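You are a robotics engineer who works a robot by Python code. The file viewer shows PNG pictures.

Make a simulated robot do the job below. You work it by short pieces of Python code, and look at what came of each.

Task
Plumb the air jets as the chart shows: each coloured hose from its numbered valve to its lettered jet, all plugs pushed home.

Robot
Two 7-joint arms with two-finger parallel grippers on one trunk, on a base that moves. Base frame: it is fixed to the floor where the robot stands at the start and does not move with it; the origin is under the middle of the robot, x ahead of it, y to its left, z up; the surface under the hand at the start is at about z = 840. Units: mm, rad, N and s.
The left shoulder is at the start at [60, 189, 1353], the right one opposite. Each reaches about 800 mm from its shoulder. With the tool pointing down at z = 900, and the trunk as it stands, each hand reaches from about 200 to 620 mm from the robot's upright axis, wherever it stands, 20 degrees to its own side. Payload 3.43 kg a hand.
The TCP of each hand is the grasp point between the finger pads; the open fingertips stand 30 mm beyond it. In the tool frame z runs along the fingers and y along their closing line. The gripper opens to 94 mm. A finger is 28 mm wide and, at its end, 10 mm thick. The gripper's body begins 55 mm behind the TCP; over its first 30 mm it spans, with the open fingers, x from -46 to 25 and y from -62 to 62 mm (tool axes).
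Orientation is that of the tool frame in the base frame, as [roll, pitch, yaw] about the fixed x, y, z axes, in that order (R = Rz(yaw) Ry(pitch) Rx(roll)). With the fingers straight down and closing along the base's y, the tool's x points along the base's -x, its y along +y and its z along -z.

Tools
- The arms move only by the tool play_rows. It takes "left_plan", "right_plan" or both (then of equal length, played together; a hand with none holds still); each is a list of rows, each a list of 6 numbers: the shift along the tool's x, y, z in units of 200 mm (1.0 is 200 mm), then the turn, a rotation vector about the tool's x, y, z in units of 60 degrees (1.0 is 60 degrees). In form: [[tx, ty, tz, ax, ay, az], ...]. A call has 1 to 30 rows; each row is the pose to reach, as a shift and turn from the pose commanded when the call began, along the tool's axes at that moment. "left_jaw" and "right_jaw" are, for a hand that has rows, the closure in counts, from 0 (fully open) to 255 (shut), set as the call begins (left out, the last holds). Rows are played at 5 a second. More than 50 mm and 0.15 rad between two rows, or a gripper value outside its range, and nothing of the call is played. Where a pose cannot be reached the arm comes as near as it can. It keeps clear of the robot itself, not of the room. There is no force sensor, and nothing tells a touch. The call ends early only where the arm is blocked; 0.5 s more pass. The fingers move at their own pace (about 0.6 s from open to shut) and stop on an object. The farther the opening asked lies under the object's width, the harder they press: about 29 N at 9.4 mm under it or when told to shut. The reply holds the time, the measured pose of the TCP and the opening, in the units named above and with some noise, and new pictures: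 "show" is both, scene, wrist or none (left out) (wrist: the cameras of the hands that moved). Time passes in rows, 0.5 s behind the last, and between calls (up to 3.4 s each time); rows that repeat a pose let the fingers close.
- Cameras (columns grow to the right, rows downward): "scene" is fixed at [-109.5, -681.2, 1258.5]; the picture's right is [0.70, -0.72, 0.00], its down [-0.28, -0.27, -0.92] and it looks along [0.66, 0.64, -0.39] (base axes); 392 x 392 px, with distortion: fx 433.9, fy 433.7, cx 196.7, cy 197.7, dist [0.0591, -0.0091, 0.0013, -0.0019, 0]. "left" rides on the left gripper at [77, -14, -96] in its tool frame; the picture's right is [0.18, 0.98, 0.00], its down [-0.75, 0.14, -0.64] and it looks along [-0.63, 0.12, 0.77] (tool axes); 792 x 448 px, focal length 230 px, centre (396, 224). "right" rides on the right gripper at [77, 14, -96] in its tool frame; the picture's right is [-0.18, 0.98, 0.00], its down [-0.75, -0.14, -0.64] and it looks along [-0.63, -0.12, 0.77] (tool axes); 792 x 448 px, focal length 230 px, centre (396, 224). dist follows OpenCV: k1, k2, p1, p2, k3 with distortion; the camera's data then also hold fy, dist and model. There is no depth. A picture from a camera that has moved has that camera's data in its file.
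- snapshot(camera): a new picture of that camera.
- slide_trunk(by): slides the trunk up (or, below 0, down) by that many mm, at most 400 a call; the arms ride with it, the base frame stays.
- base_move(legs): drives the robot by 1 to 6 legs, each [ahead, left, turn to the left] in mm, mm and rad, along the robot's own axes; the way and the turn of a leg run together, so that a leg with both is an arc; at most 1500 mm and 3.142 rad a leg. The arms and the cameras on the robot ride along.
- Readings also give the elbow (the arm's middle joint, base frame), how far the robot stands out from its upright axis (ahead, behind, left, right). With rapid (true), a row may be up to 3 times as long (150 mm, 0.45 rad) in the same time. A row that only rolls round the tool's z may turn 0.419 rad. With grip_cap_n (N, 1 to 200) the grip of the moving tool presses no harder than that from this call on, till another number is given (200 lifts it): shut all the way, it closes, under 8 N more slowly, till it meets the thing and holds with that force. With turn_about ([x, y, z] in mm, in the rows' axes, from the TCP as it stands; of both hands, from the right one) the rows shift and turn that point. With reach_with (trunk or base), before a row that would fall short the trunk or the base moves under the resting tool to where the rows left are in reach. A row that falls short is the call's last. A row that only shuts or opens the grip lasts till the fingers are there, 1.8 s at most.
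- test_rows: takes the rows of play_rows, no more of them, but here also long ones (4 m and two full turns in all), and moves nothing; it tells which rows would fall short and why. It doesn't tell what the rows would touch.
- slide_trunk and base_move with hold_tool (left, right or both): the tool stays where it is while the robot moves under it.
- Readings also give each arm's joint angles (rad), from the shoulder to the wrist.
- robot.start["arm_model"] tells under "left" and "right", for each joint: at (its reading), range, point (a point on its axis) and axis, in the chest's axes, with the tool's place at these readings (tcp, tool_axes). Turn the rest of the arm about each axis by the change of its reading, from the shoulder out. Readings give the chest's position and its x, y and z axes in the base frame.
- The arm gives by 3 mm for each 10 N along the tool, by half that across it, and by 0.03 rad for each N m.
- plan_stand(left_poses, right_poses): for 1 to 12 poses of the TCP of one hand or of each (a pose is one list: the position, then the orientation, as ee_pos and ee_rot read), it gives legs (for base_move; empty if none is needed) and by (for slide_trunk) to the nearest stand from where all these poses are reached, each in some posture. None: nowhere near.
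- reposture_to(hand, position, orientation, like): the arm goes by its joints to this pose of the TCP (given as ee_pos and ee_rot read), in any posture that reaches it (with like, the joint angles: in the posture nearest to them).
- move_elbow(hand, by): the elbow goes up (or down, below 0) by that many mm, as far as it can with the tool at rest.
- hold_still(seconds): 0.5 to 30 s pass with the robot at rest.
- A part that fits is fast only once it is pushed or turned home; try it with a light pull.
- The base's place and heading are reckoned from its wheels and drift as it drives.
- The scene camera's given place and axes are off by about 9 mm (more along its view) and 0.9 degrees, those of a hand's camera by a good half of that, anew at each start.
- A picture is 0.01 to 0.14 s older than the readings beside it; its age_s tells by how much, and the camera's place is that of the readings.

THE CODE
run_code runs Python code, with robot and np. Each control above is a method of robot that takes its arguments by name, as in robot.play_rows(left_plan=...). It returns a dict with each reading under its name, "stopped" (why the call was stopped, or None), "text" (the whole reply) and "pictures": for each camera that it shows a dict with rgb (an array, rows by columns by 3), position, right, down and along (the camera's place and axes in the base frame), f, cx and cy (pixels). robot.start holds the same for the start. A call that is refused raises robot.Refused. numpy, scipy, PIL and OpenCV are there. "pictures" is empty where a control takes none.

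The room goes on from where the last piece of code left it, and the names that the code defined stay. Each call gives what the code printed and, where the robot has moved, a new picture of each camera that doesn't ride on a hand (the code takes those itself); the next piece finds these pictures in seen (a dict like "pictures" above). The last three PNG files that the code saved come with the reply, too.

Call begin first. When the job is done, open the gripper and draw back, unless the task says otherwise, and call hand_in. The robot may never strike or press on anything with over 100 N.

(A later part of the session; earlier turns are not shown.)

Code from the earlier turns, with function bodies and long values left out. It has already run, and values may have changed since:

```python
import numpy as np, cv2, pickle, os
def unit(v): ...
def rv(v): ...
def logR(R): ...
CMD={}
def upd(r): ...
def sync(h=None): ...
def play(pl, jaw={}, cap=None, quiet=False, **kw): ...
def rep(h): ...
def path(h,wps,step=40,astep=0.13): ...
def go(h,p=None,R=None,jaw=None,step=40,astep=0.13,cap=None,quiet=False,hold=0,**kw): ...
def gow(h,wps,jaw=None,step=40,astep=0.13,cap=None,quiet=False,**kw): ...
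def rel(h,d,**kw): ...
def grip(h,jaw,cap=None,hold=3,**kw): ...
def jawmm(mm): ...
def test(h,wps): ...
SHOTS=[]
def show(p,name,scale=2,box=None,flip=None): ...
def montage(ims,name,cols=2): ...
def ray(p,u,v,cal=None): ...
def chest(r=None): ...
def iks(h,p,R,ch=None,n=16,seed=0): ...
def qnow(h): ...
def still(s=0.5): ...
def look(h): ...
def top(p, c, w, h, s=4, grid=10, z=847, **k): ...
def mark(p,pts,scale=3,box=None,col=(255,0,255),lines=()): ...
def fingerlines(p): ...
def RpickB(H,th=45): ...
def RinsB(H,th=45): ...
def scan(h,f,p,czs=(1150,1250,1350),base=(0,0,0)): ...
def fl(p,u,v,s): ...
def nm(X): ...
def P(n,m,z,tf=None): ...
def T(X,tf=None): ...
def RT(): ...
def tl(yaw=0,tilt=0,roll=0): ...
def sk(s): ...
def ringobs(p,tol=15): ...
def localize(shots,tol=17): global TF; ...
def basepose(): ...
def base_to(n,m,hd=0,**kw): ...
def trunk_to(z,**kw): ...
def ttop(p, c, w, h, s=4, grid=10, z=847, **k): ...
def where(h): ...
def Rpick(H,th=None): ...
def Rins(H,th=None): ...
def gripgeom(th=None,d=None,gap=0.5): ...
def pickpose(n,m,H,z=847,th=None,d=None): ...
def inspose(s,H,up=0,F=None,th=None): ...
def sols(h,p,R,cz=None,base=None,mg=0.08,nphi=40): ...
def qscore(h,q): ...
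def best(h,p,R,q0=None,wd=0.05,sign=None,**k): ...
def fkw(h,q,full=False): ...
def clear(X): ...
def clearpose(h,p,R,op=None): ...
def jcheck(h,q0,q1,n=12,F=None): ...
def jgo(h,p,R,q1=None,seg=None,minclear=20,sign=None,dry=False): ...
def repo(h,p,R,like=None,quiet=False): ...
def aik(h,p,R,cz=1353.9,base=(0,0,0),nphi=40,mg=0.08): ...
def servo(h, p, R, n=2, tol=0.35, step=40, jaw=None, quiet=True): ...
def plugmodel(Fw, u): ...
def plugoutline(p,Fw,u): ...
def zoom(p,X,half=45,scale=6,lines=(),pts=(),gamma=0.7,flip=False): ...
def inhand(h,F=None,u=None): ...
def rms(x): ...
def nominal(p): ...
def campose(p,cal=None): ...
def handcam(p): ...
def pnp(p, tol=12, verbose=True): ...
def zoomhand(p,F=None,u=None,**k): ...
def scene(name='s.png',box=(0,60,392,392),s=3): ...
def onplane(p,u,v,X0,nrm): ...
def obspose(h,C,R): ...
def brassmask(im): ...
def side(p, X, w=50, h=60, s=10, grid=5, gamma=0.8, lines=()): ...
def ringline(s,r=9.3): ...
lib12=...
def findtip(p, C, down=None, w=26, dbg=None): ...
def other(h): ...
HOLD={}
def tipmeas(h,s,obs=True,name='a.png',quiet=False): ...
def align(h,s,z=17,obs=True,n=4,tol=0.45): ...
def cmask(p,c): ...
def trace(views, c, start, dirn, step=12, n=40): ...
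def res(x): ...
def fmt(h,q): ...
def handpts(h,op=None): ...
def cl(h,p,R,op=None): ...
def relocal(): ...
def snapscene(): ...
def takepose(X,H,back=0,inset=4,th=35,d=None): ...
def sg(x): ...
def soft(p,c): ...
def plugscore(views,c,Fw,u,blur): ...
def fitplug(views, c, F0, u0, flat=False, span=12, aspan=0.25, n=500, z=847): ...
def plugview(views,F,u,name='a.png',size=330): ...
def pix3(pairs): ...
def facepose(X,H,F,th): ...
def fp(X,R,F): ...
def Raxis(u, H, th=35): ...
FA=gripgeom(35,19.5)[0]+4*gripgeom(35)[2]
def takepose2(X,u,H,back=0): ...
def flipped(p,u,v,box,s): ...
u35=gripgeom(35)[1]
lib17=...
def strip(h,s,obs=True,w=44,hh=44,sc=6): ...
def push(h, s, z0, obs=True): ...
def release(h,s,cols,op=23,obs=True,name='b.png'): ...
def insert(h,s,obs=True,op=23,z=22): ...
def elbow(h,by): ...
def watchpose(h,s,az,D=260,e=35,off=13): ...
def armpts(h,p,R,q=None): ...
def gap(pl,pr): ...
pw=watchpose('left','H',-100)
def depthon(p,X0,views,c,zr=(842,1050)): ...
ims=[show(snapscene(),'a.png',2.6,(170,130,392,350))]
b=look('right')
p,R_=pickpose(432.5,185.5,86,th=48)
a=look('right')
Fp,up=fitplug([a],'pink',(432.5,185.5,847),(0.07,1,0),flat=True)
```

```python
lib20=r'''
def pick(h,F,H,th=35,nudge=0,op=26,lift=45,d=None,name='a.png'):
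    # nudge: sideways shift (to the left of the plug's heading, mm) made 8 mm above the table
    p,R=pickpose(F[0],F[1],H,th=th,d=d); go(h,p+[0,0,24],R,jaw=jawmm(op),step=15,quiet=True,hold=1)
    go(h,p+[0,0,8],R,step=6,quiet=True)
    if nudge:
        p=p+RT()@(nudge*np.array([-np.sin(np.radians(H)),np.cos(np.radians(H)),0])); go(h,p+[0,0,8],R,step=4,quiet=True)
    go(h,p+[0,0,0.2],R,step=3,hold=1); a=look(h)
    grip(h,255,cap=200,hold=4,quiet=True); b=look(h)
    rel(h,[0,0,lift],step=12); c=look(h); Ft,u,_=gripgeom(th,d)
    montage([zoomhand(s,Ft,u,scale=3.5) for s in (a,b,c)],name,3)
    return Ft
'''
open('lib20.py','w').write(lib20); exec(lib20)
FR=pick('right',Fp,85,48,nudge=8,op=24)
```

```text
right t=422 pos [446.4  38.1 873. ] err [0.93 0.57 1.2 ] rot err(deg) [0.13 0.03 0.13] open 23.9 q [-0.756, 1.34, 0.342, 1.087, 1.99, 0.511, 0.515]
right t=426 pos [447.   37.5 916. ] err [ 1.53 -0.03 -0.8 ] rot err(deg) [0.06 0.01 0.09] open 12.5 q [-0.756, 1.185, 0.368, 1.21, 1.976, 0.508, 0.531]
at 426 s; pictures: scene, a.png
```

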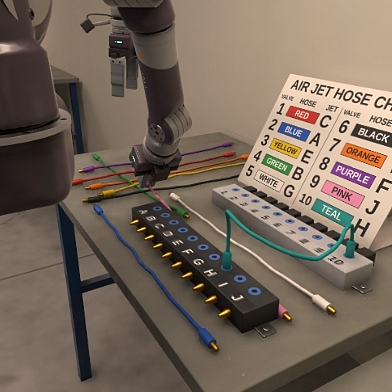

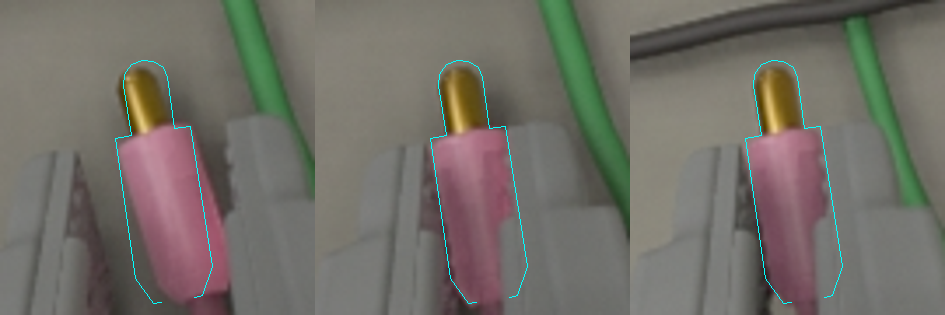

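```python
go('right',P(440,170,1060),tl(-90,-25),step=15)
r=upd(robot.slide_trunk(by=105)); sync(); print(r['trunk travel left (down, up)'],chest()[0],where('right'),where('left'))
ims=[show(snapscene(),'a.png',2,(60,0,392,350))]
for X,R_ in [((450,100,1260),tl(-70,-5)),((450,0,1330),tl(-20,10)),((440,-40,1330),tl(0,10))]: print(X,best('right',P(*X),R_,sign=1),test('right',[(P(*X),R_)]))
montage(ims,'a.png',1)
```

```text
right t=428 pos [ 469.6   50.6 1058.8] err [ 0.49  1.37 -0.64] rot err(deg) [-0.2   0.19 -0.35] open 12.4 q [-0.812, 1.098, -0.12, 1.372, 0.59, 0.545, 1.918]
[-957.0, 33.0] [   5.4 -103.7 1384.4] [ 442.41  171.02 1163.96] [ 451.05  330.33 1204.06]
(450, 100, 1260) None right hand would fall short: row 1 (row 1: joint 6 at its end (1 is at the shoulder); short by 15.0 mm and 0.07 rad; no clear posture reaches the last pose from here; it does with the base 100.0 mm ahead and 0.0 to the left; it does with the tool turned by [0.175, 0.209, 0.017] rad about the base axes; with reach_with the robot looks for a place from which the rows are in reach)
(450, 0, 1330) None every row is in reach
(440, -40, 1330) [-0.66  0.2   0.45  1.49 -0.14  0.87  0.75] every row is in reach
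at 431 s; pictures: scene, a.png
```

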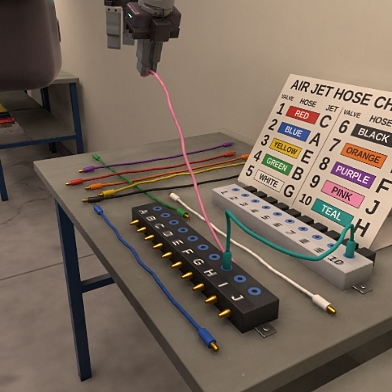

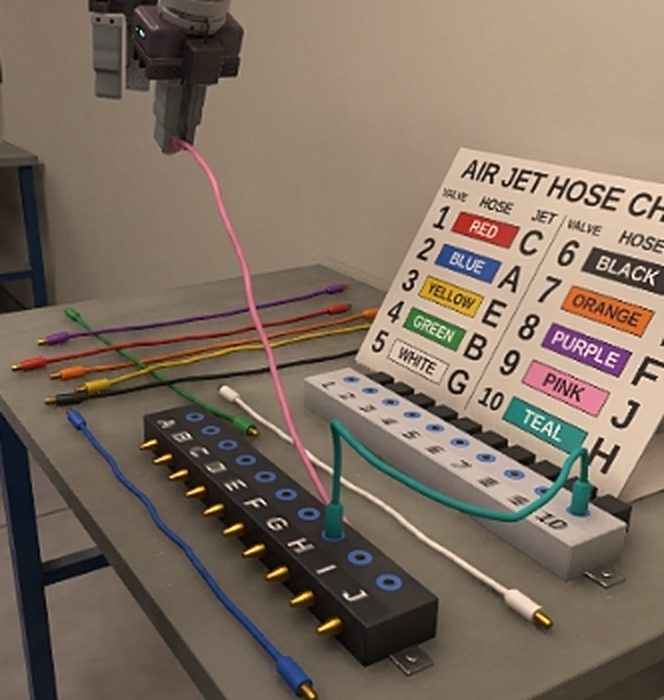

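```python
r=upd(robot.slide_trunk(by=28)); sync()
wps=[(P(445,130,1270),tl(-80,5)),(P(445,50,1340),tl(-45,12)),(P(440,-20,1365),tl(-10,14))]
print(test('right',wps))
gow('right',wps,step=12,astep=0.07); still(2)
scene(box=(60,0,392,350),s=2)
```

```text
right hand would fall short: row 1, 2, 3, 4 (row 1: joint 6 at its end (1 is at the shoulder); short by 33.0 mm and 0.209 rad; another posture of the arm reaches the last pose; with reach_with the robot looks for a place from which the rows are in reach)
TEXT: ['right hand out of reach, approached as far as the arm can: row 6 (row 6: joint 6 at its end (1 is at the shoulder); short by 11.0 mm and 0.07 rad)']
right t=435 pos [ 464.3   22.7 1241.8] err [  43.79  157.15 -122.64] rot err(deg) [ 19.23   9.79 -72.75] open 12.4 q [-0.855, 1.14, -0.274, 1.237, 0.089, 0.96, 2.265]
Traceback (most recent call last):
  File "code73", line 5, in <module>
    gow('right',wps,step=12,astep=0.07); still(2)
    ~~~^^^^^^^^^^^^^^^^^^^^^^^^^^^^^^^^
RuntimeError: fell short
at 436 s; pictures: scene
```

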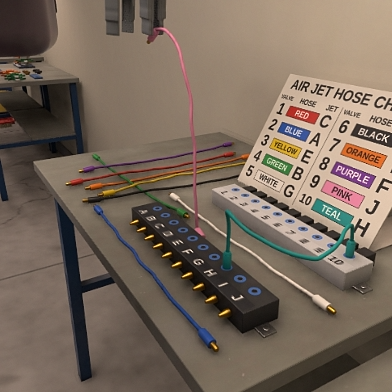

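```python
lib21=r'''
def safe(h,wps,**k):
    t=test(h,wps)
    if not t.startswith('every'): print(t); raise RuntimeError('not in reach')
    return gow(h,wps,**k)
def both(wl,wr,step=10,astep=0.06):
    for h,w in (('left',wl),('right',wr)):
        t=test(h,w)
        if not t.startswith('every'): print(t); raise RuntimeError('not in reach')
    pl={'left':path('left',wl,step,astep),'right':path('right',wr,step,astep)}; n=max(map(len,pl.values()))
    for h in pl:
        v=[CMD[h]]+pl[h]; out=[]
        for i in range(1,n+1):
            t=i/n*(len(v)-1); j=min(int(t),len(v)-2); f=t-j
            out.append((v[j][0]*(1-f)+v[j+1][0]*f,v[j][1]@rv(f*logR(v[j][1].T@v[j+1][1]))))
        pl[h]=out
    return play(pl)
'''
open('lib21.py','w').write(lib21); exec(lib21)
print(chest()[0],where('right'))
p,R_=P(440,-10,1345),tl(-10,22); q1=best('right',p,R_,sign=1); mn,tr=jcheck('right',qnow('right'),q1); print(q1,tr[::3].round())
jgo('right',p,R_,q1,seg=6); still(2)
scene(box=(60,0,392,350),s=2)
```

```text
[   4.7 -103.6 1410.9] [ 442.14  143.12 1242.36]
[-0.81  0.48 -0.04  1.83 -0.49  0.72  1.33] [[ 441.  142. 1243.]
 [ 449.  105. 1271.]
 [ 452.   67. 1298.]
 [ 449.   28. 1323.]
 [ 441.   -9. 1345.]]
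jgo [-0.85  1.14 -0.27  1.24  0.09  0.96  2.27] -> [-0.81  0.48 -0.04  1.83 -0.49  0.72  1.33] {'table': 372, 'jets': 335, 'valves': 348, 'tubs': 581, 'wall': 396, 'chart': 365}
right t=444 pos [ 424.  -124.2 1346. ] err [0.93 0.58 1.56] rot err(deg) [-0.22  0.1  -0.12] open 12.4 q [-0.81, 0.545, -0.19, 1.918, -0.499, 0.717, 1.342]
at 446 s; pictures: scene, s.png
```

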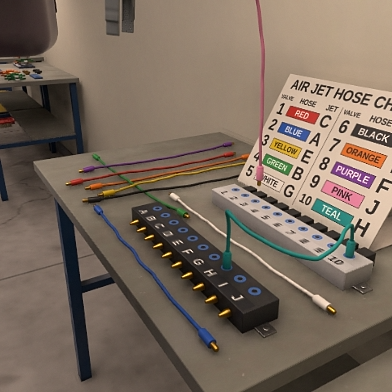

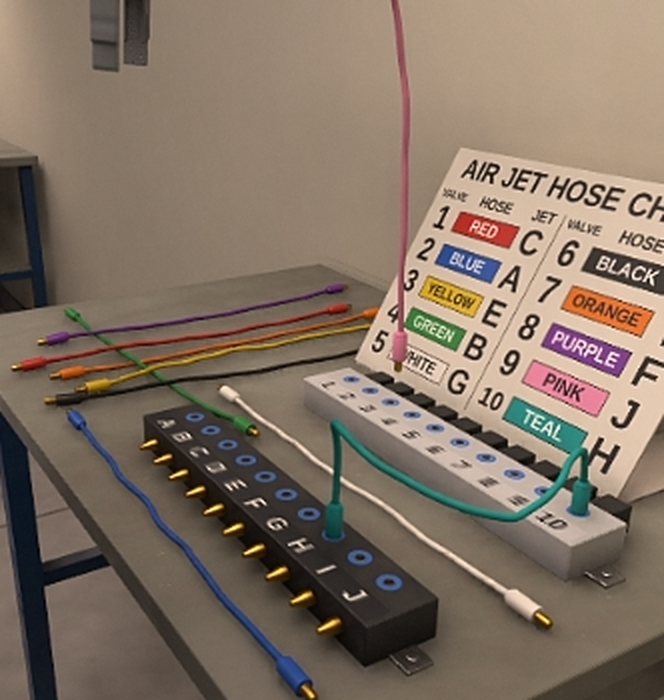

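```python
lib22=r'''
def alongray(sc,uv,nrange=(380,680)):
    o,d=ray(sc,*uv); ts=np.arange(500,1500,1.5); X=np.array([T(o+d*t) for t in ts]); return X[(X[:,0]>nrange[0])&(X[:,0]<nrange[1])&(X[:,2]>850)]
def hangfit(views,c,uv,u0=(0,0,-1),nrange=(380,680)):
    # uv: scene pixel of the plug's face; views[-1] is the scene picture
    X=alongray(views[-1],uv,nrange); u0=unit(u0); e=[plugscore(views[:-1],c,P(*x),RT()@u0,3.5) for x in X]
    return fitplug(views,c,X[int(np.argmax(e))],u0,span=6,aspan=0.5)
def take(h,c,Fh,uh,H,views,name='a.png'):
    # hover 45 mm back, refit, close in and grip
    safe(h,[takepose2(Fh,uh,H,45)],jaw=jawmm(50),step=15,quiet=True)
    b=pnp(look(h),verbose=False); sc=snapscene(); F2,u2=fitplug(views[:-1]+[b,sc],c,Fh,uh,span=4,aspan=0.2,n=200)
    ims=plugview([b,sc],F2,u2,None,280)
    if np.linalg.norm(F2-Fh)>7: montage(ims,name); raise RuntimeError('plug moved')
    safe(h,[takepose2(F2,u2,H,0)],jaw=jawmm(40),step=8,quiet=True); still()
    grip(h,255,cap=200,hold=5); b=look(h)
    montage(ims+[zoomhand(b,FA,gripgeom(35)[1],scale=3.1)],name,3)
    return F2,u2
'''
open('lib22.py','w').write(lib22); exec(lib22)
sc=snapscene(); X=alongray(sc,(260,181)); X0=X[np.abs(X[:,0]-535).argmin()]; print(X0)
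grip('left',jawmm(70),hold=0,quiet=True)
p,R_=takepose2(X0,(0,0,-1),-60,95); q1=best('left',p,R_,q0=np.array([0,1,.4,1.4,-1.5,-.6,.6]),sign=-1,wd=0.1); jgo('left',p,R_,q1)
a=pnp(look('left')); sc=snapscene()
Fh,uh=hangfit([a,sc],'pink',(260,181)); montage(plugview([a,sc],Fh,uh,None)+[show(a,'a.png',0.74,(150,0,650,448),flip=1)],'a.png',3)
```

```text
[ 535.37 -100.89  969.37]
jgo [ 0.55  0.79 -0.12  1.78 -0.13  0.72 -1.15] -> [ 0.02  0.96  0.81  1.3  -1.17 -0.58  0.12] {'table': 132, 'jets': 97, 'valves': 98, 'tubs': 384, 'wall': 308, 'chart': 168}
left t=449 pos [ 463.1 -127.4 1005.5] err [0.72 0.41 0.64] rot err(deg) [0.28 0.05 0.04] open 70.2 q [0.023, 0.965, 0.763, 1.361, -1.14, -0.581, 0.084]
pnp left rings [16, 15, 14, 13, 12, 11, 10, 5, 4] shift [ 0.44 -2.38  0.09] [ 0.13  0.06 -0.08] rms px 0.12
pink face [570.94 -56.53 951.65] axis [-0.24 -0.31 -0.92] heading -128.1 score 1.11 [np.float32(0.16), np.float32(0.96)]
at 450 s; pictures: scene, a.png
```

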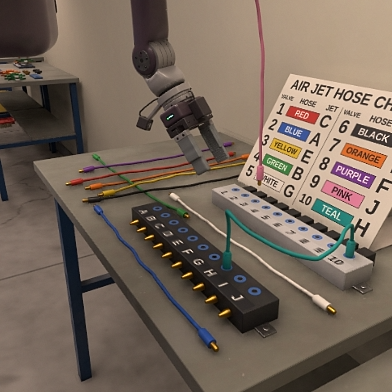

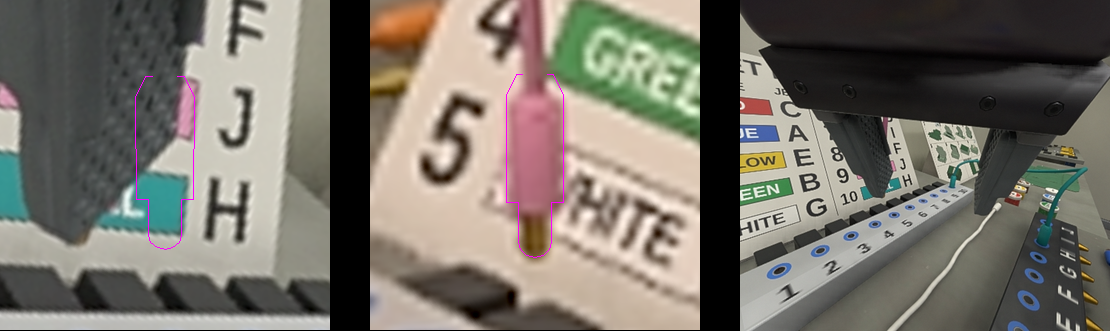

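```python
p,R_=takepose2((580,-45,950),(0,0,-1),-65,85); print(cl('left',p,R_)); safe('left',[(P(500,30,1000),None),(p,R_)],step=20)
a=pnp(look('left')); sc=snapscene()
Fh,uh=hangfit([a,sc],'pink',(260,181)); montage(plugview([a,sc],Fh,uh,None)+[show(a,'a.png',0.74,(150,0,650,448),flip=1)],'a.png',3)
```

```text
{}
left t=451 pos [530.7 -92.9 983.8] err [-0.52 -0.02 -1.69] rot err(deg) [0.   0.27 0.19] open 70.2 q [0.159, 1.25, 0.435, 1.216, -1.656, -0.586, 0.436]
pnp left rings [14, 13, 12, 11, 10, 4, 3] shift [ 0.65 -1.24  0.96] [ 0.19  0.05 -0.13] rms px 0.12
pink face [581.65 -43.25 943.49] axis [ 0.02  0.   -1.  ] heading 11.0 score 2.89 [np.float32(1.93), np.float32(0.96)]
at 452 s; pictures: scene, a.png
```

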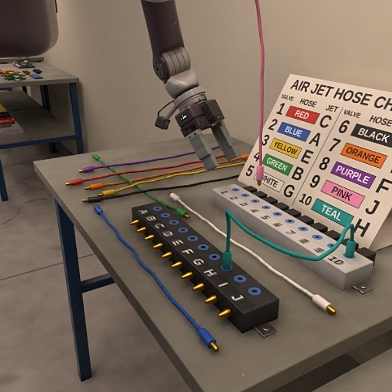

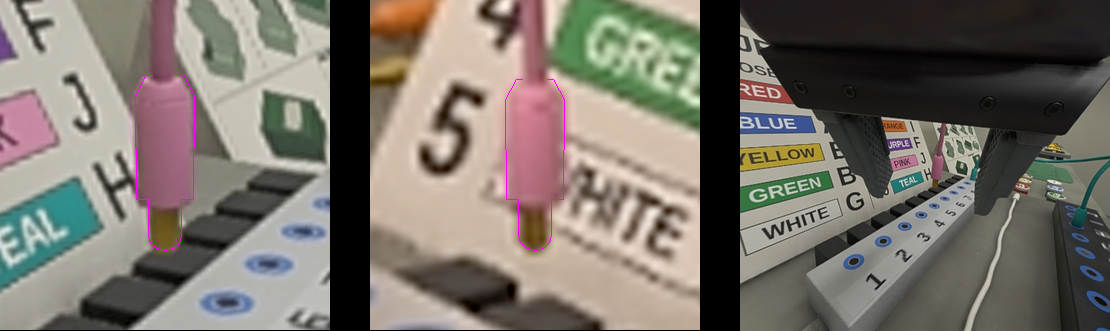

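```python
Fh,uh=take('left','pink',Fh,uh,-80,[a,sc])
```

```text
pink face [581.78 -43.36 943.7 ] axis [ 0.02  0.01 -1.  ] heading 29.6 score 4.90 [np.float32(1.91), np.float32(2.03), np.float32(0.96)]
left t=458 pos [ 551.9 -175.4  980.5] err [-0.49 -0.02  1.2 ] rot err(deg) [-0.08 -0.08 -0.29] open 12.5 q [-0.003, 1.319, 0.703, 0.513, -2.157, -0.733, 0.942]
at 458 s; pictures: scene, a.png
```

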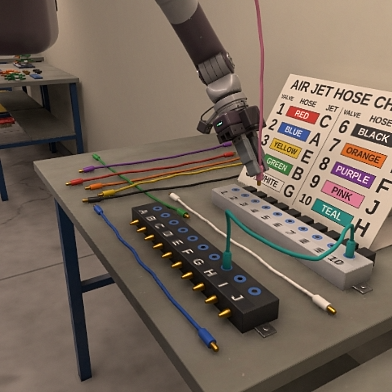

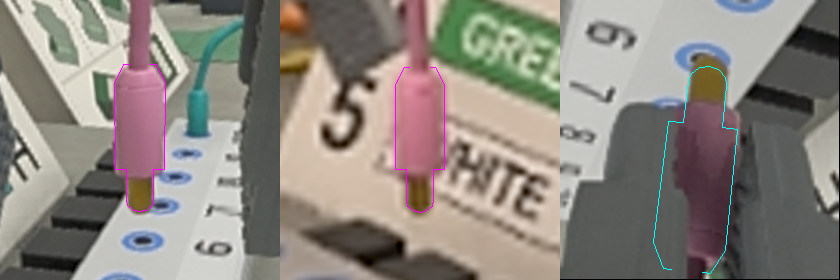

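```python
def jtrace(h,q1,F,X2):
    q0=qnow(h)
    for t in np.linspace(0,1,7):
        p,R=fkw(h,q0+(q1-q0)*t); X=T(p+R@F); print(X.round(),'d',np.linalg.norm(X-X2).round(),'z',(RT().T@R[:,2]),'y',(RT().T@R[:,1]))
safe('right',[(P(420,-70,1230),tl(-10,22))],step=12)
p,R_=fp((420,-110,1090),tl(0,42),FR); Q=sols('right',p,R_); q1=best('right',p,R_,sign=-1,wd=0.05); print(q1); jtrace('right',q1,FR,Fh)
print(test('right',[(p,R_)]))
```

```text
right t=462 pos [ 387.9 -178.3 1228.9] err [-0.48 -0.63 -0.54] rot err(deg) [-0.2   0.03 -0.27] open 12.4 q [-0.738, 0.564, 0.059, 2.117, -1.101, 0.342, 1.957]
[-0.79  0.72  0.54  2.08  0.67 -0.88  0.18]
[ 427.  -71. 1190.] d 293.0 z [ 0.37 -0.07 -0.93] y [ 0.18  0.98 -0.  ]
[ 379.  -43. 1152.] d 291.0 z [ 0.22  0.06 -0.97] y [0.11 0.99 0.09]
[ 355.  -17. 1128.] d 293.0 z [ 0.16  0.2  -0.97] y [0.08 0.97 0.21]
[ 356.   -3. 1111.] d 284.0 z [ 0.22  0.29 -0.93] y [0.05 0.95 0.31]
[ 374.  -12. 1097.] d 260.0 z [ 0.35  0.29 -0.89] y [0.02 0.95 0.32]
[ 401.  -48. 1088.] d 232.0 z [ 0.52  0.19 -0.83] y [-0.01  0.97  0.22]
[ 422. -110. 1090.] d 227.0 z [ 0.67 -0.   -0.74] y [ 0.  1. -0.]
every row is in reach
at 462 s; pictures: scene
```

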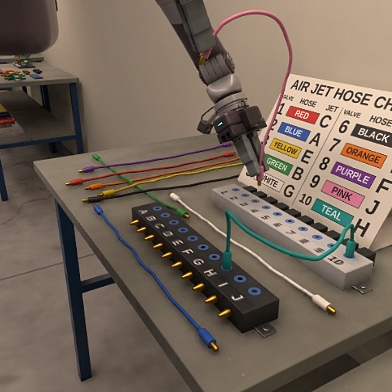

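```python
safe('right',[(P(420,-130,1210),tl(-10,22))],step=12)
p,R_=fp((420,-160,1080),tl(0,42),FR); q1=best('right',p,R_,sign=-1,wd=0.05); jtrace('right',q1,FR,Fh)
jgo('right',p,R_,q1,seg=5)
trunk_to(1310,hold_tool='both')
both([fp(sk(9)+[0,0,70],Rins(-80),FA)],[fp((420,-180,1060),tl(5,32),FR)])
b=look('right'); montage([show(snapscene(),'a.png',2,(100,0,392,330)),show(b,'a.png',1.3,(150,0,700,448),flip=1)],'a.png')
```

```text
right t=463 pos [ 372.5 -236.3 1208.4] err [-0.53 -0.63 -1.04] rot err(deg) [-0.2   0.03 -0.27] open 12.4 q [-0.592, 0.41, 0.342, 2.107, -1.574, 0.267, 2.306]
[ 427. -132. 1171.] d 289.0 z [ 0.37 -0.07 -0.93] y [ 0.18  0.98 -0.  ]
[ 366. -107. 1131.] d 293.0 z [ 0.16  0.05 -0.99] y [0.13 0.99 0.07]
[ 334.  -75. 1109.] d 300.0 z [ 0.08  0.2  -0.98] y [0.11 0.97 0.21]
[ 334.  -53. 1095.] d 290.0 z [ 0.13  0.32 -0.94] y [0.09 0.94 0.33]
[ 359.  -56. 1083.] d 263.0 z [ 0.29  0.34 -0.89] y [0.05 0.93 0.37]
[ 394.  -92. 1075.] d 234.0 z [ 0.49  0.23 -0.84] y [0.01 0.96 0.27]
[ 422. -161. 1080.] d 241.0 z [ 0.67 -0.   -0.74] y [0. 1. 0.]
jgo [-0.59  0.41  0.34  2.11 -1.57  0.27  2.31] -> [-0.63  0.74  0.6   2.13  0.49 -1.01  0.22] {'table': 236, 'jets': 198, 'valves': 251, 'tubs': 313, 'wall': 458, 'chart': 350}
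right t=469 pos [ 345.1 -259.6 1114.9] err [ 0.6  -0.44  0.03] rot err(deg) [-0.1   0.21  0.04] open 12.4 q [-0.639, 0.744, 0.623, 2.11, 0.489, -1.019, 0.23]
chest [   4.2 -105.1 1413.1] None
left t=476 pos [ 522.1 -360.7  983. ] err [-1.58  0.9   0.01] rot err(deg) [-0.03 -0.31  0.24] open 12.4 q [-0.368, 1.716, 0.169, 0.424, -2.258, -0.682, 1.45]
right t=476 pos [ 344.2 -282.5 1097.5] err [-1.17 -1.07 -0.58] rot err(deg) [-0.09 -0.07  0.11] open 12.4 q [-0.436, 0.698, 0.621, 2.087, 0.251, -0.817, 0.122]
at 477 s; pictures: scene, a.png
```

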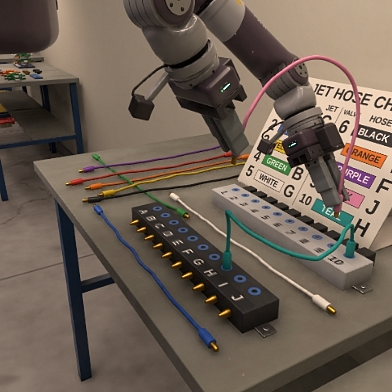

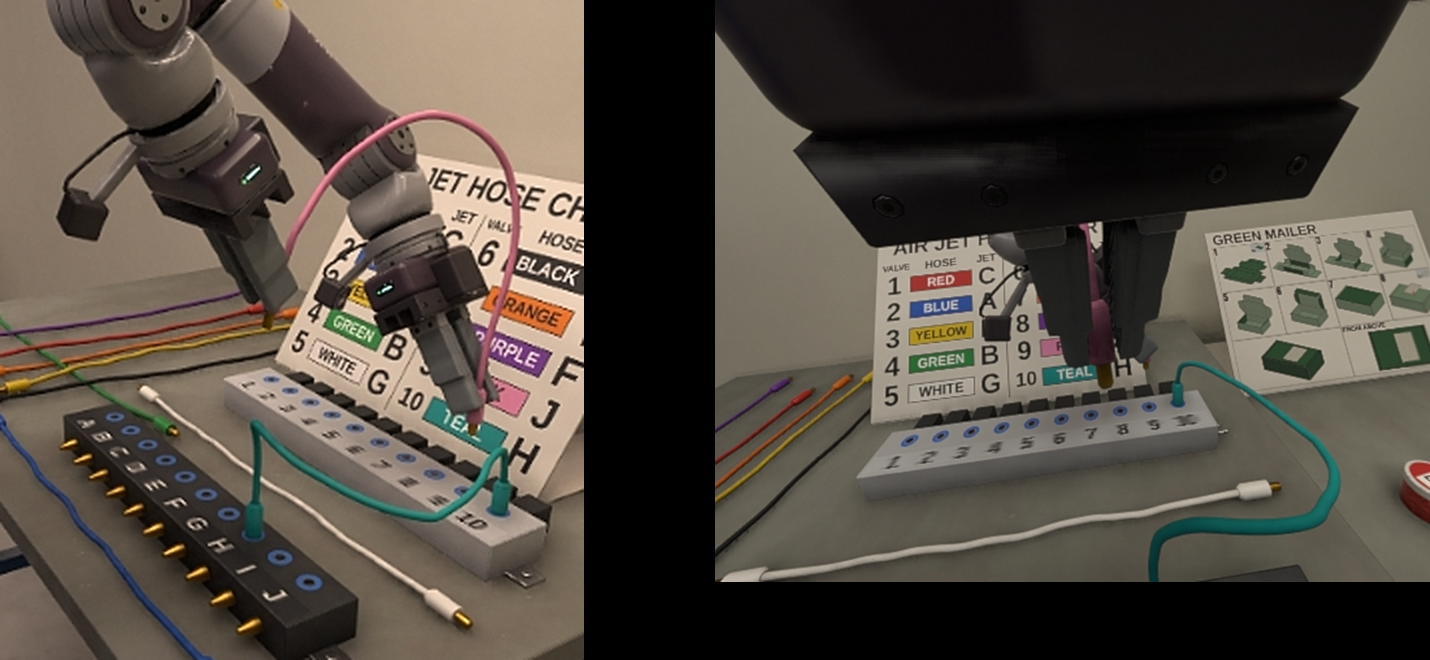

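```python
def extra(r): return [l for l in r['text'].split('\n') if not l.startswith(('time_s','left_','right_','trunk travel','robot x','stands out','chest ','left joints allow','right joints allow'))]
def trunk_to(z,**kw):
    r=upd(robot.slide_trunk(by=float(z-chest()[0][2]),**kw)); sync(); print('chest',chest()[0][2],r['stopped'],extra(r))
trunk_to(1340,hold_tool='both'); print(qnow('left'),qnow('right'))
safe('left',[fp(sk(9)+[0,0,28],Rins(-80),FA)],step=8)
HOLD.clear(); HOLD['C']=FA+9.5*u35
off,msg=tipmeas('left',9)
```

```text
chest 1410.4 None ['right hand out of reach, approached as far as the arm can: row 1']
[-0.37  1.68  0.19  0.45 -2.25 -0.68  1.44] [-0.44  0.64  0.67  2.06  0.26 -0.79  0.11]
left hand would fall short: row 1 (row 1: the arm is stretched; short by 21.0 mm and 0.0 rad; the last pose is in reach with the trunk moved by -150.0 mm; with reach_with the robot looks for a place from which the rows are in reach)
Traceback (most recent call last):
  File "code80", line 6, in <module>
    safe('left',[fp(sk(9)+[0,0,28],Rins(-80),FA)],step=8)
    ~~~~^^^^^^^^^^^^^^^^^^^^^^^^^^^^^^^^^^^^^^^^^^^^^^^^^
RuntimeError: not in reach
at 479 s; pictures: scene
```

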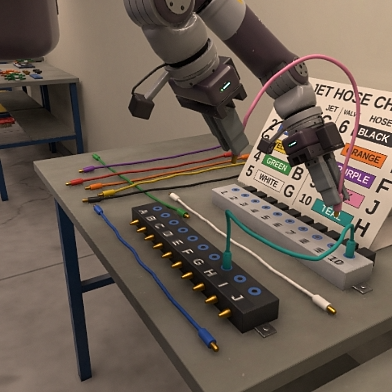

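```python
both([(CMD['left'][0]+[0,0,60],None)],[(CMD['right'][0]+[0,0,85],None)])
trunk_to(chest()[0][2]-95); print(where('left'),where('right'))
safe('left',[fp(sk(9)+[0,0,28],Rins(-80),FA)],step=8)
HOLD.clear(); HOLD['C']=FA+9.5*u35
off,msg=tipmeas('left',9)
```

```text
left t=481 pos [ 523.4 -361.4 1043.8] err [ 0.5 -2.4  0.3] rot err(deg) [0. 0. 0.] open 12.4 q [-0.368, 1.368, 0.358, 0.642, -2.199, -0.648, 1.377]
right t=481 pos [ 345.6 -282.9 1181.1] err [-0.1 -0.4 -2.9] rot err(deg) [0. 0. 0.] open 12.4 q [-0.438, 0.36, 0.548, 2.271, 0.33, -0.597, 0.023]
chest 1316.8 None []
[ 596.92 -213.14  950.26] [ 404.58 -182.1  1089.06]
left t=484 pos [ 524.1 -361.4  940.7] err [ 0.42  0.2  -0.29] rot err(deg) [-0.02 -0.17  0.25] open 12.4 q [-0.367, 1.417, 0.344, 0.597, -2.21, -0.654, 1.389]
face offset n,m,z [ 0.36  0.78 27.26] 2 views, miss 1.6, in hand [ 5.29  0.74 -2.13] rings [3, 8]
at 484 s; pictures: scene, a.png
```

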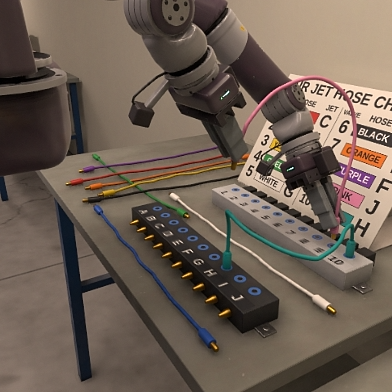

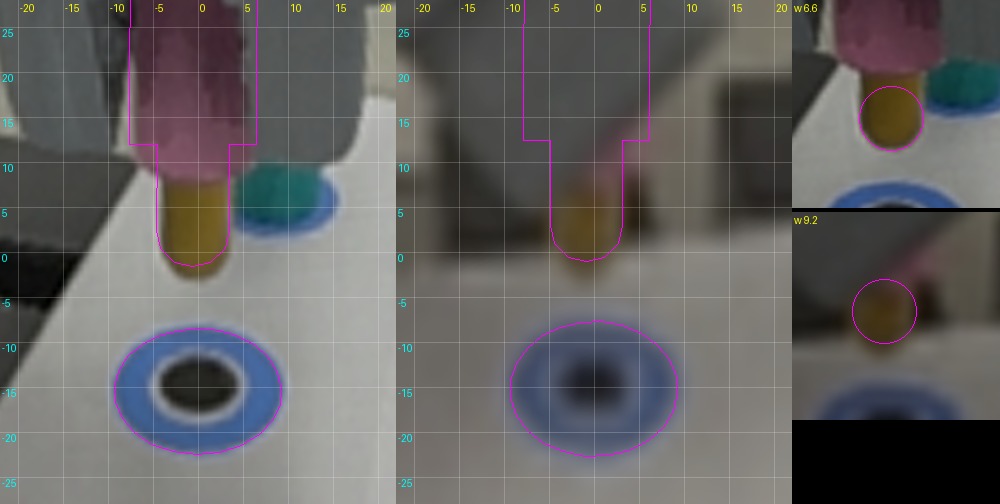

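```python
lib17=lib17.replace("def insert(h,s,obs=True,op=23,z=22):\n    off=align(h,s,z,obs,tol=0.5,n=5)","def insert(h,s,obs=True,op=23,z=22):\n    off=align(h,s,z,obs,tol=0.55,n=5)"); exec(lib17)
insert('left',9)
```

```text
face offset n,m,z [ 0.65  0.17 26.87] 2 views, miss 1.9, in hand [ 5.    0.89 -1.41] rings [3, 9]
face offset n,m,z [-0.57  0.35 21.75] own view only rings [4, 9]
face offset n,m,z [-0.6   0.28 21.79] own view only rings [4, 9]
face offset n,m,z [ 1.01 -0.78 20.77] own view only rings [2, 8]
face offset n,m,z [-0.21  0.96 22.63] own view only rings [4, 7]
not aligned
at 489 s; pictures: scene, a.png
```

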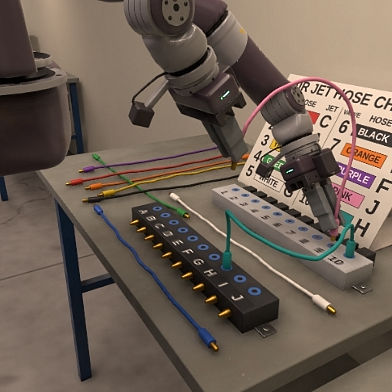

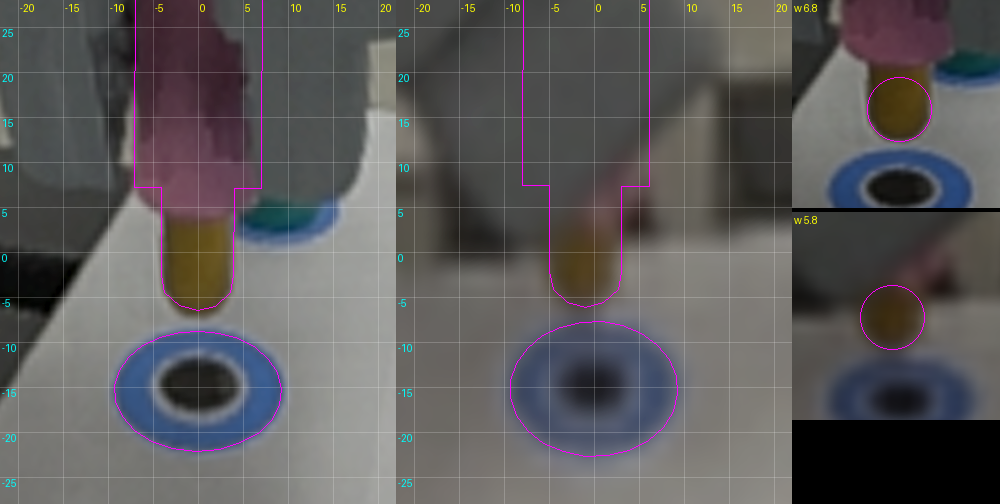

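```python
lib12=lib12.replace("if not 6<wd<9.8","if not 5.2<wd<9.8").replace("(1 if i==0 else 0.85)","(1 if np.linalg.norm(e)>2.5 else 0.6)"); exec(lib12.replace("HOLD={}","")); lib12=lib12.replace("HOLD={}",""); open('lib12.py','w').write(lib12)
lib17=lib17.replace("tol=0.55,n=5","tol=0.65,n=7"); exec(lib17); open('lib17.py','w').write(lib17)
insert('left',9)
```

```text
face offset n,m,z [-0.23  1.35 23.09] 2 views, miss 0.3, in hand [ 5.59  0.51 -1.73] rings [4, 7]
face offset n,m,z [-0.45  0.21 22.55] own view only rings [3, 5]
push 9 ok aim:face ['12.0:11.2', '9.0:9.4', '6.0:7.1', '2.0:4.8', '-2.0:1.1', '-4.5:-2.0', '-6.5:-2.2', '-6.5:-2.2', '1.3:-1.4', '-7.2:-2.4', '-1.9:-1.7']
at 503 s; pictures: scene, a.png, b.png
```

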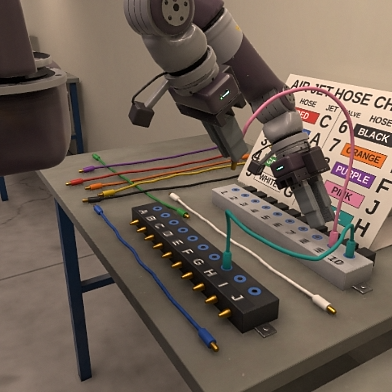

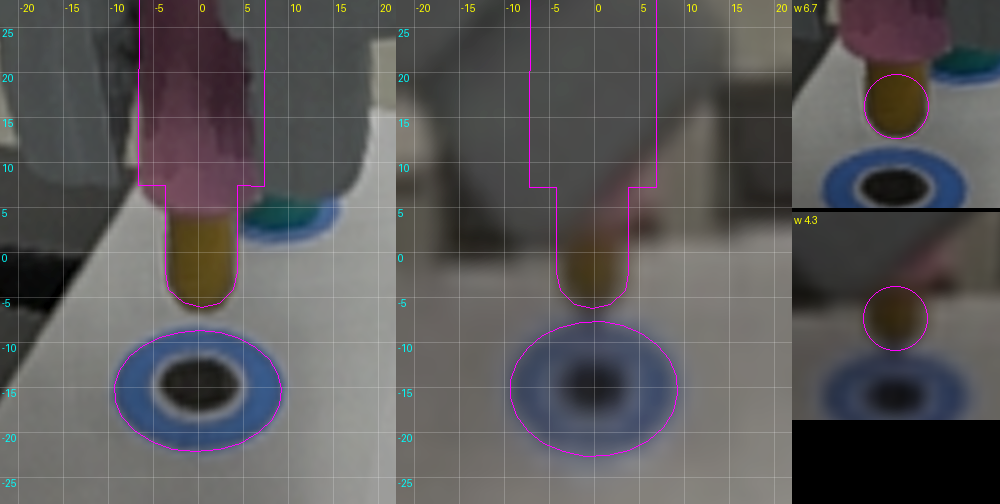

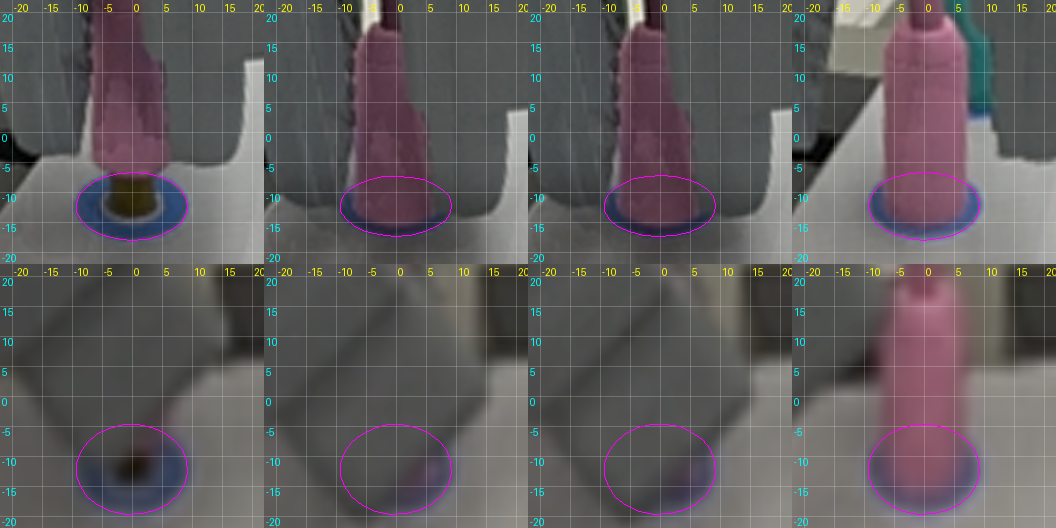

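```python
safe('left',[(CMD['left'][0]+RT()@[0,70,70],None)],step=20,quiet=True); grip('left',255,hold=0,quiet=True)
safe('right',[fp((370,-268,1050),Rins(0,48),FR),fp((335,-268,1030),Rins(0,48),FR),fp((335,-268,925),Rins(0,48),FR)],step=12)
pw=watchpose('left','J',-108,D=290); print(T(pw[0])); safe('left',[pw])
a=look('left'); montage([show(snapscene(),'a.png',2.2,(100,60,392,340)),show(a,'a.png',2,(250,140,600,448),flip=1)],'a.png')
```

```text
right hand would fall short: row 1, 2, 3 (row 1: the arm would meet the robot's body; short by 30.0 mm and 0.087 rad; the last pose is in reach with the trunk moved by 100.0 mm; with reach_with the robot looks for a place from which the rows are in reach)
Traceback (most recent call last):
  File "code84", line 3, in <module>
    safe('right',[fp((370,-268,1050),Rins(0,48),FR),fp((335,-268,1030),Rins(0,48),FR),fp((335,-268,925),Rins(0,48),FR)],step=12)
    ~~~~^^^^^^^^^^^^^^^^^^^^^^^^^^^^^^^^^^^^^^^^^^^^^^^^^^^^^^^^^^^^^^^^^^^^^^^^^^^^^^^^^^^^^^^^^^^^^^^^^^^^^^^^^^^^^^^^^^^^^^^^
RuntimeError: not in reach
at 505 s; pictures: scene
```

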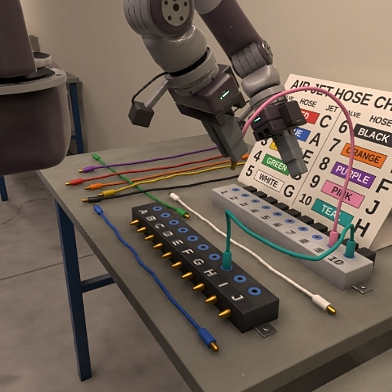

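```python
safe('left',[(CMD['left'][0]+RT()@[0,40,20],None)],step=20,quiet=True)
base_to(-45,-100); relocal()
safe('right',[fp((340,-268,1050),Rins(0,48),FR),fp((335,-268,925),Rins(0,48),FR)],step=12)
pw=watchpose('left','J',-108,D=290); print(T(pw[0])); safe('left',[pw])
a=look('left'); montage([show(snapscene(),'a.png',2.2,(100,60,392,340)),show(a,'a.png',2,(250,140,600,448),flip=1)],'a.png')
```

```text
base [ -44.97 -101.21    0.04] None
TF [-0.2416, -1.7267, -0.1439, -0.2592] shift [-0.62  0.6   0.41] n [5, 9] rms 0.19
right t=514 pos [ 230.5 -341.5  954.8] err [-0.06 -1.31 -3.03] rot err(deg) [ 0.16  0.06 -0.1 ] open 12.4 q [-0.138, 0.817, 1.058, 1.834, 0.103, -1.401, 0.079]
[ 450.05 -161.54 1035.47]
left t=515 pos [ 391.9 -272.8 1035.2] err [-1.47  0.42 -0.13] rot err(deg) [-0.01 -0.23 -0.02] open 0.0 q [-0.25, 0.951, 0.599, 0.897, -2.224, -0.995, 0.862]
at 515 s; pictures: scene, a.png
```

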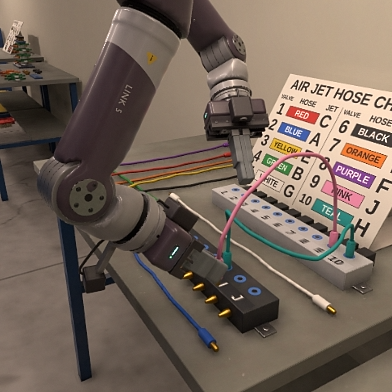

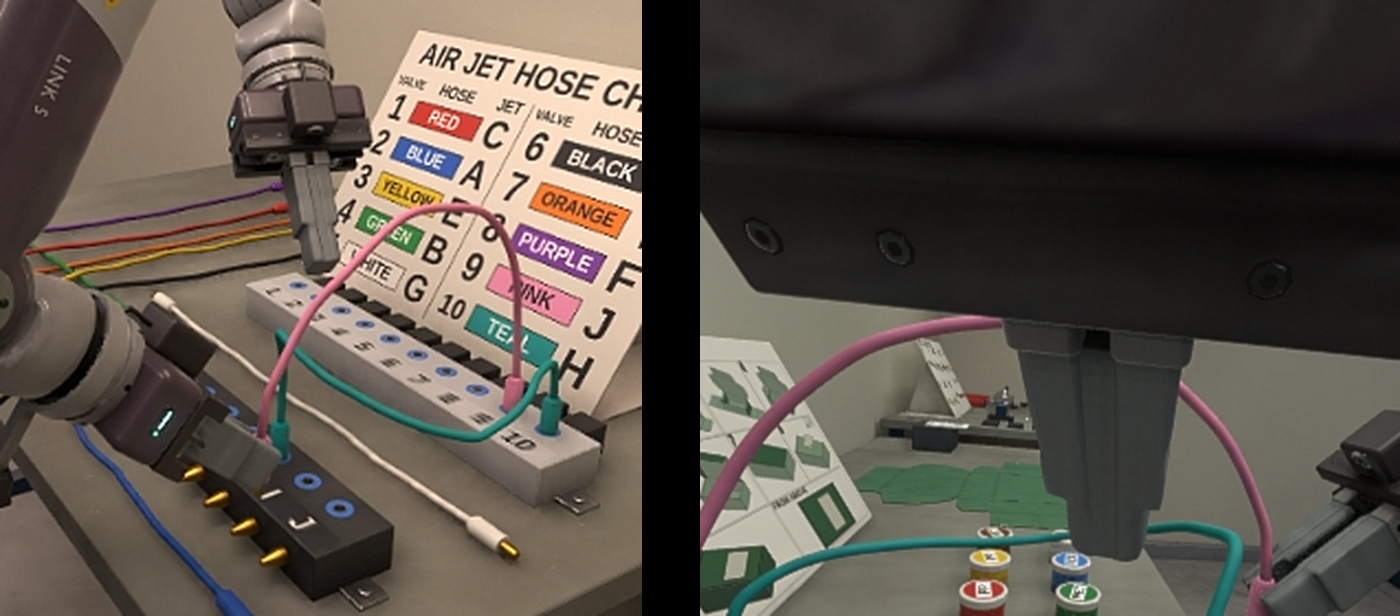

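```python
safe('right',[fp(sk('J')+[-30,0,36],Rins(0,48),FR),fp(sk('J')+[0,0,30],Rins(0,48),FR)],step=8)
HOLD.clear(); HOLD['th']=48
off,msg=tipmeas('right','J'); print(cl('right',*fp(sk('J'),Rins(0,48),FR)))
show(SHOTS[-1],'b.png',2,(250,0,600,250),flip=1)
```

```text
right t=518 pos [ 294.9 -356.9  939. ] err [ 0.65 -0.19 -1.33] rot err(deg) [ 0.2   0.05 -0.06] open 12.4 q [-0.098, 0.878, 0.93, 1.691, 0.077, -1.194, 0.04]
face offset n,m,z [-0.8  -0.   30.61] 2 views, miss 0.0, in hand [-0.67  0.3  -1.01] rings [5, 2]
{'table': 40, 'jets': 2}
at 519 s; pictures: scene, a.png, b.png
```

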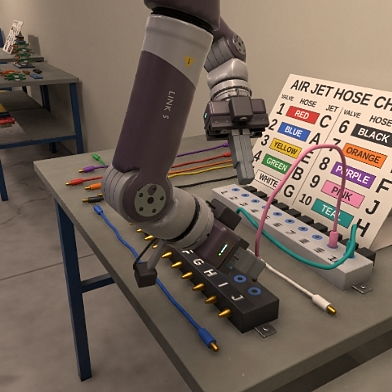

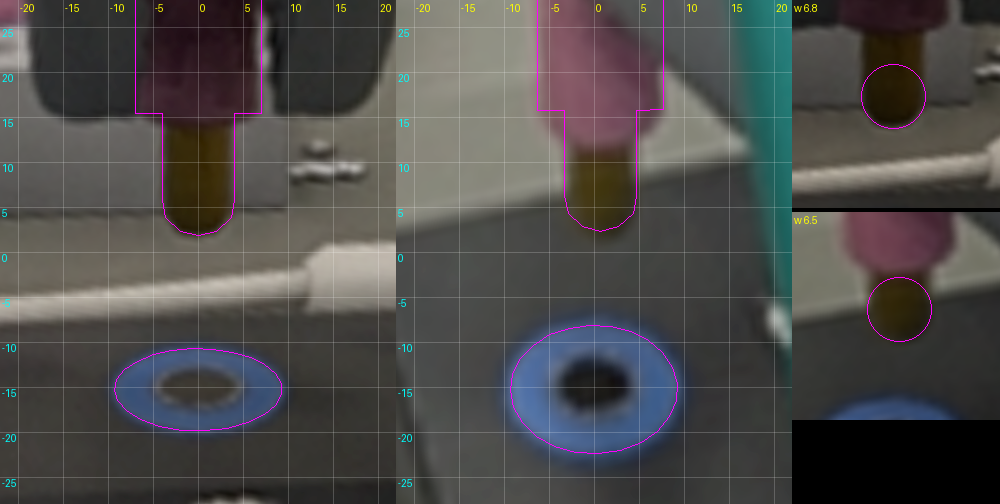

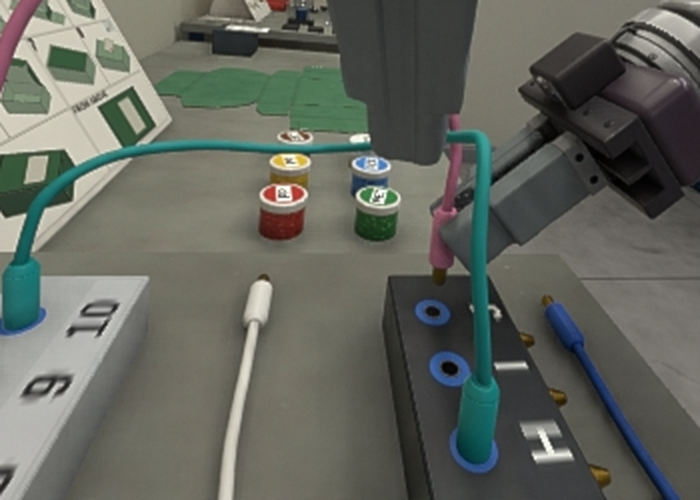

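```python
insert('right','J',z=22)
```

```text
face offset n,m,z [-0.85  0.02 30.69] 2 views, miss 0.0, in hand [-0.7   0.29 -1.14] rings [5, 2]
face offset n,m,z [ 0.49 -0.38 22.99] 2 views, miss 0.3, in hand [-1.34  0.48 -1.29] rings [5, 2]
push J ok aim:face ['12.0:12.4', '9.0:9.7', '6.0:6.3', '2.0:3.9', '-2.0:-0.6', '-4.5:-1.4', '-6.5:-2.0', '-8.0:-2.6', '-8.0:-2.6', '0.9:0.0', '-7.6:-2.6', '-2.3:-1.1']
at 535 s; pictures: scene, a.png, b.png
```

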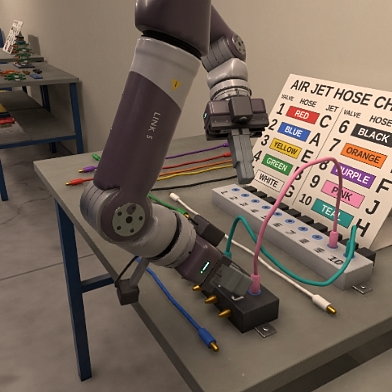

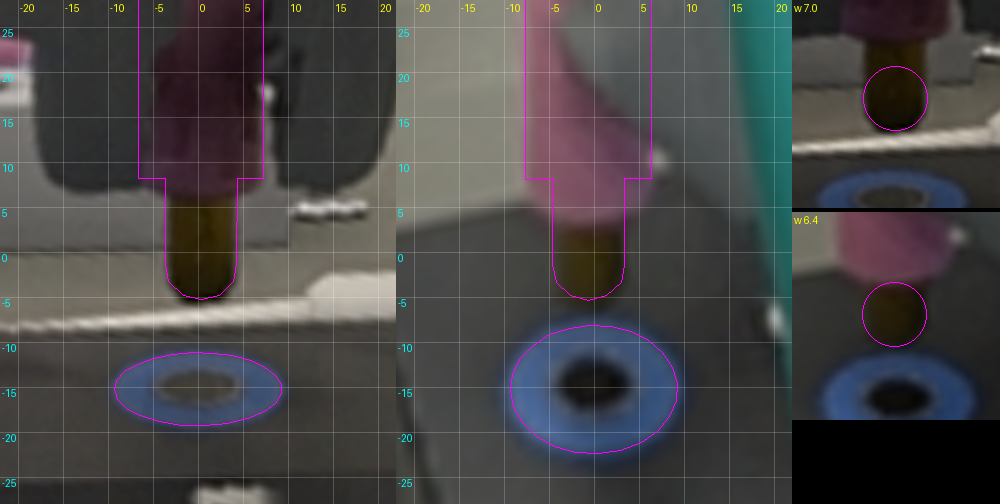

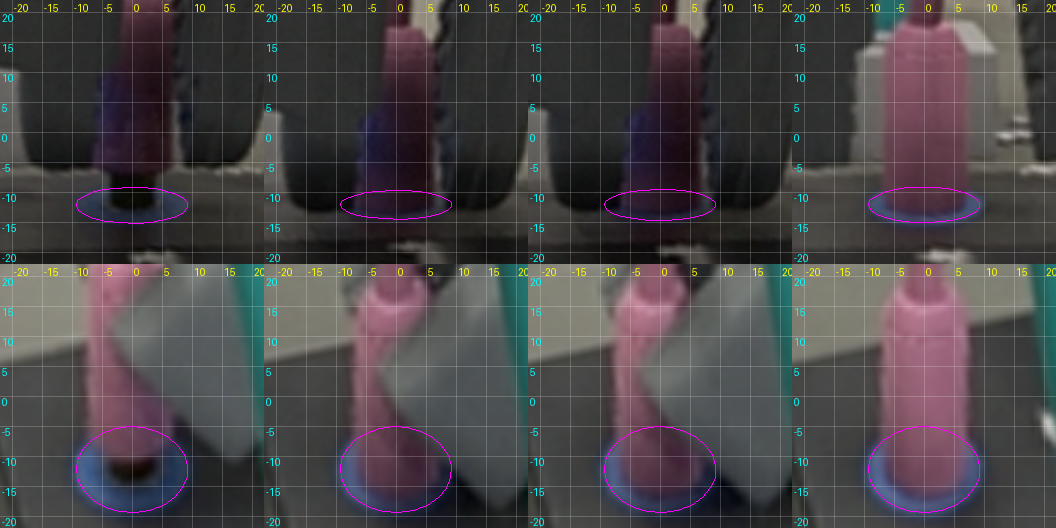

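```python
lib23=r'''
def bp(dn,dm,z): b=basepose(); return P(b[0]+dn,b[1]+dm,z)
def base_route(n,m):
    # keep clear of the table legs: go sideways only while far back
    b=basepose()
    if n>b[0] and b[1]<-30: base_to(b[0],m)
    elif n<b[0] and m<-30: base_to(n,b[1])
    base_to(n,m)
def trunk_to(z,**kw):
    r=upd(robot.slide_trunk(by=float(z-chest()[0][2]),**kw)); sync(); print('chest',chest()[0][2],r['stopped'],extra(r))
def extra(r): return [l for l in r['text'].split('\n') if not l.startswith(('time_s','left_','right_','trunk travel','robot x','stands out','chest ','left joints allow','right joints allow'))]
'''
open('lib23.py','w').write(lib23); exec(lib23)
safe('right',[(CMD['right'][0]+RT()@[-25,0,40],None),(P(320,-268,1100),tl(0,25))],step=20,quiet=True)
safe('left',[(P(440,20,1080),None)],quiet=True)
jgo('right',bp(330,-200,1190),tl(0,-5),sign=1)
jgo('left',bp(400,220,1120),tl(-30,-5),sign=1)
grip('right',0,hold=0,quiet=True); grip('left',jawmm(36),hold=0,quiet=True)
base_route(170,130); a,b=relocal()
scene(box=(0,60,392,360),s=2.2)
p,R_=pickpose(859,446,-3); print(cl('left',p,R_,30),best('left',p,R_,sign=-1),chest()[0])
```

```text
jgo [-0.09  0.22  0.57  2.32  0.1  -0.41 -0.  ] -> [ 0.04  0.23  0.09  2.28 -0.01  0.63 -0.04] {'table': 227, 'jets': 190, 'valves': 291, 'tubs': 223, 'wall': 546, 'chart': 417}
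right t=541 pos [ 198.3 -366.4 1190.8] err [-0.32  0.4   0.94] rot err(deg) [ 0.17 -0.18  0.02] open 22.4 q [0.049, 0.143, 0.223, 2.215, -0.002, 0.644, -0.051]
jgo [ 0.13  0.76  0.63  1.07 -2.42 -1.16  0.66] -> [ 0.06  0.44  0.32  1.91 -0.09  0.55 -0.5 ] {'table': 210, 'jets': 172, 'valves': 194, 'tubs': 439, 'wall': 321, 'chart': 206}
left t=546 pos [ 374.1   21.1 1119.8] err [ 0.17 -0.13 -0.06] rot err(deg) [-0.16 -0.11  0.24] open 0.0 q [0.056, 0.447, 0.342, 1.908, -0.093, 0.517, -0.494]
base [-45.3  134.72  -0.05] None
base [174.63 134.37   0.35] None
TF [3.2161, 2.9047, -0.036, -0.2597] shift [3.34 4.39 0.11] n [7, 14] rms 0.26
{'table': 1, 'wall': 57} [ 0.31  1.65  0.57  0.31 -0.77 -0.43 -2.63] [ 203.4   80.6 1324.5]
at 553 s; pictures: scene, s.png
```

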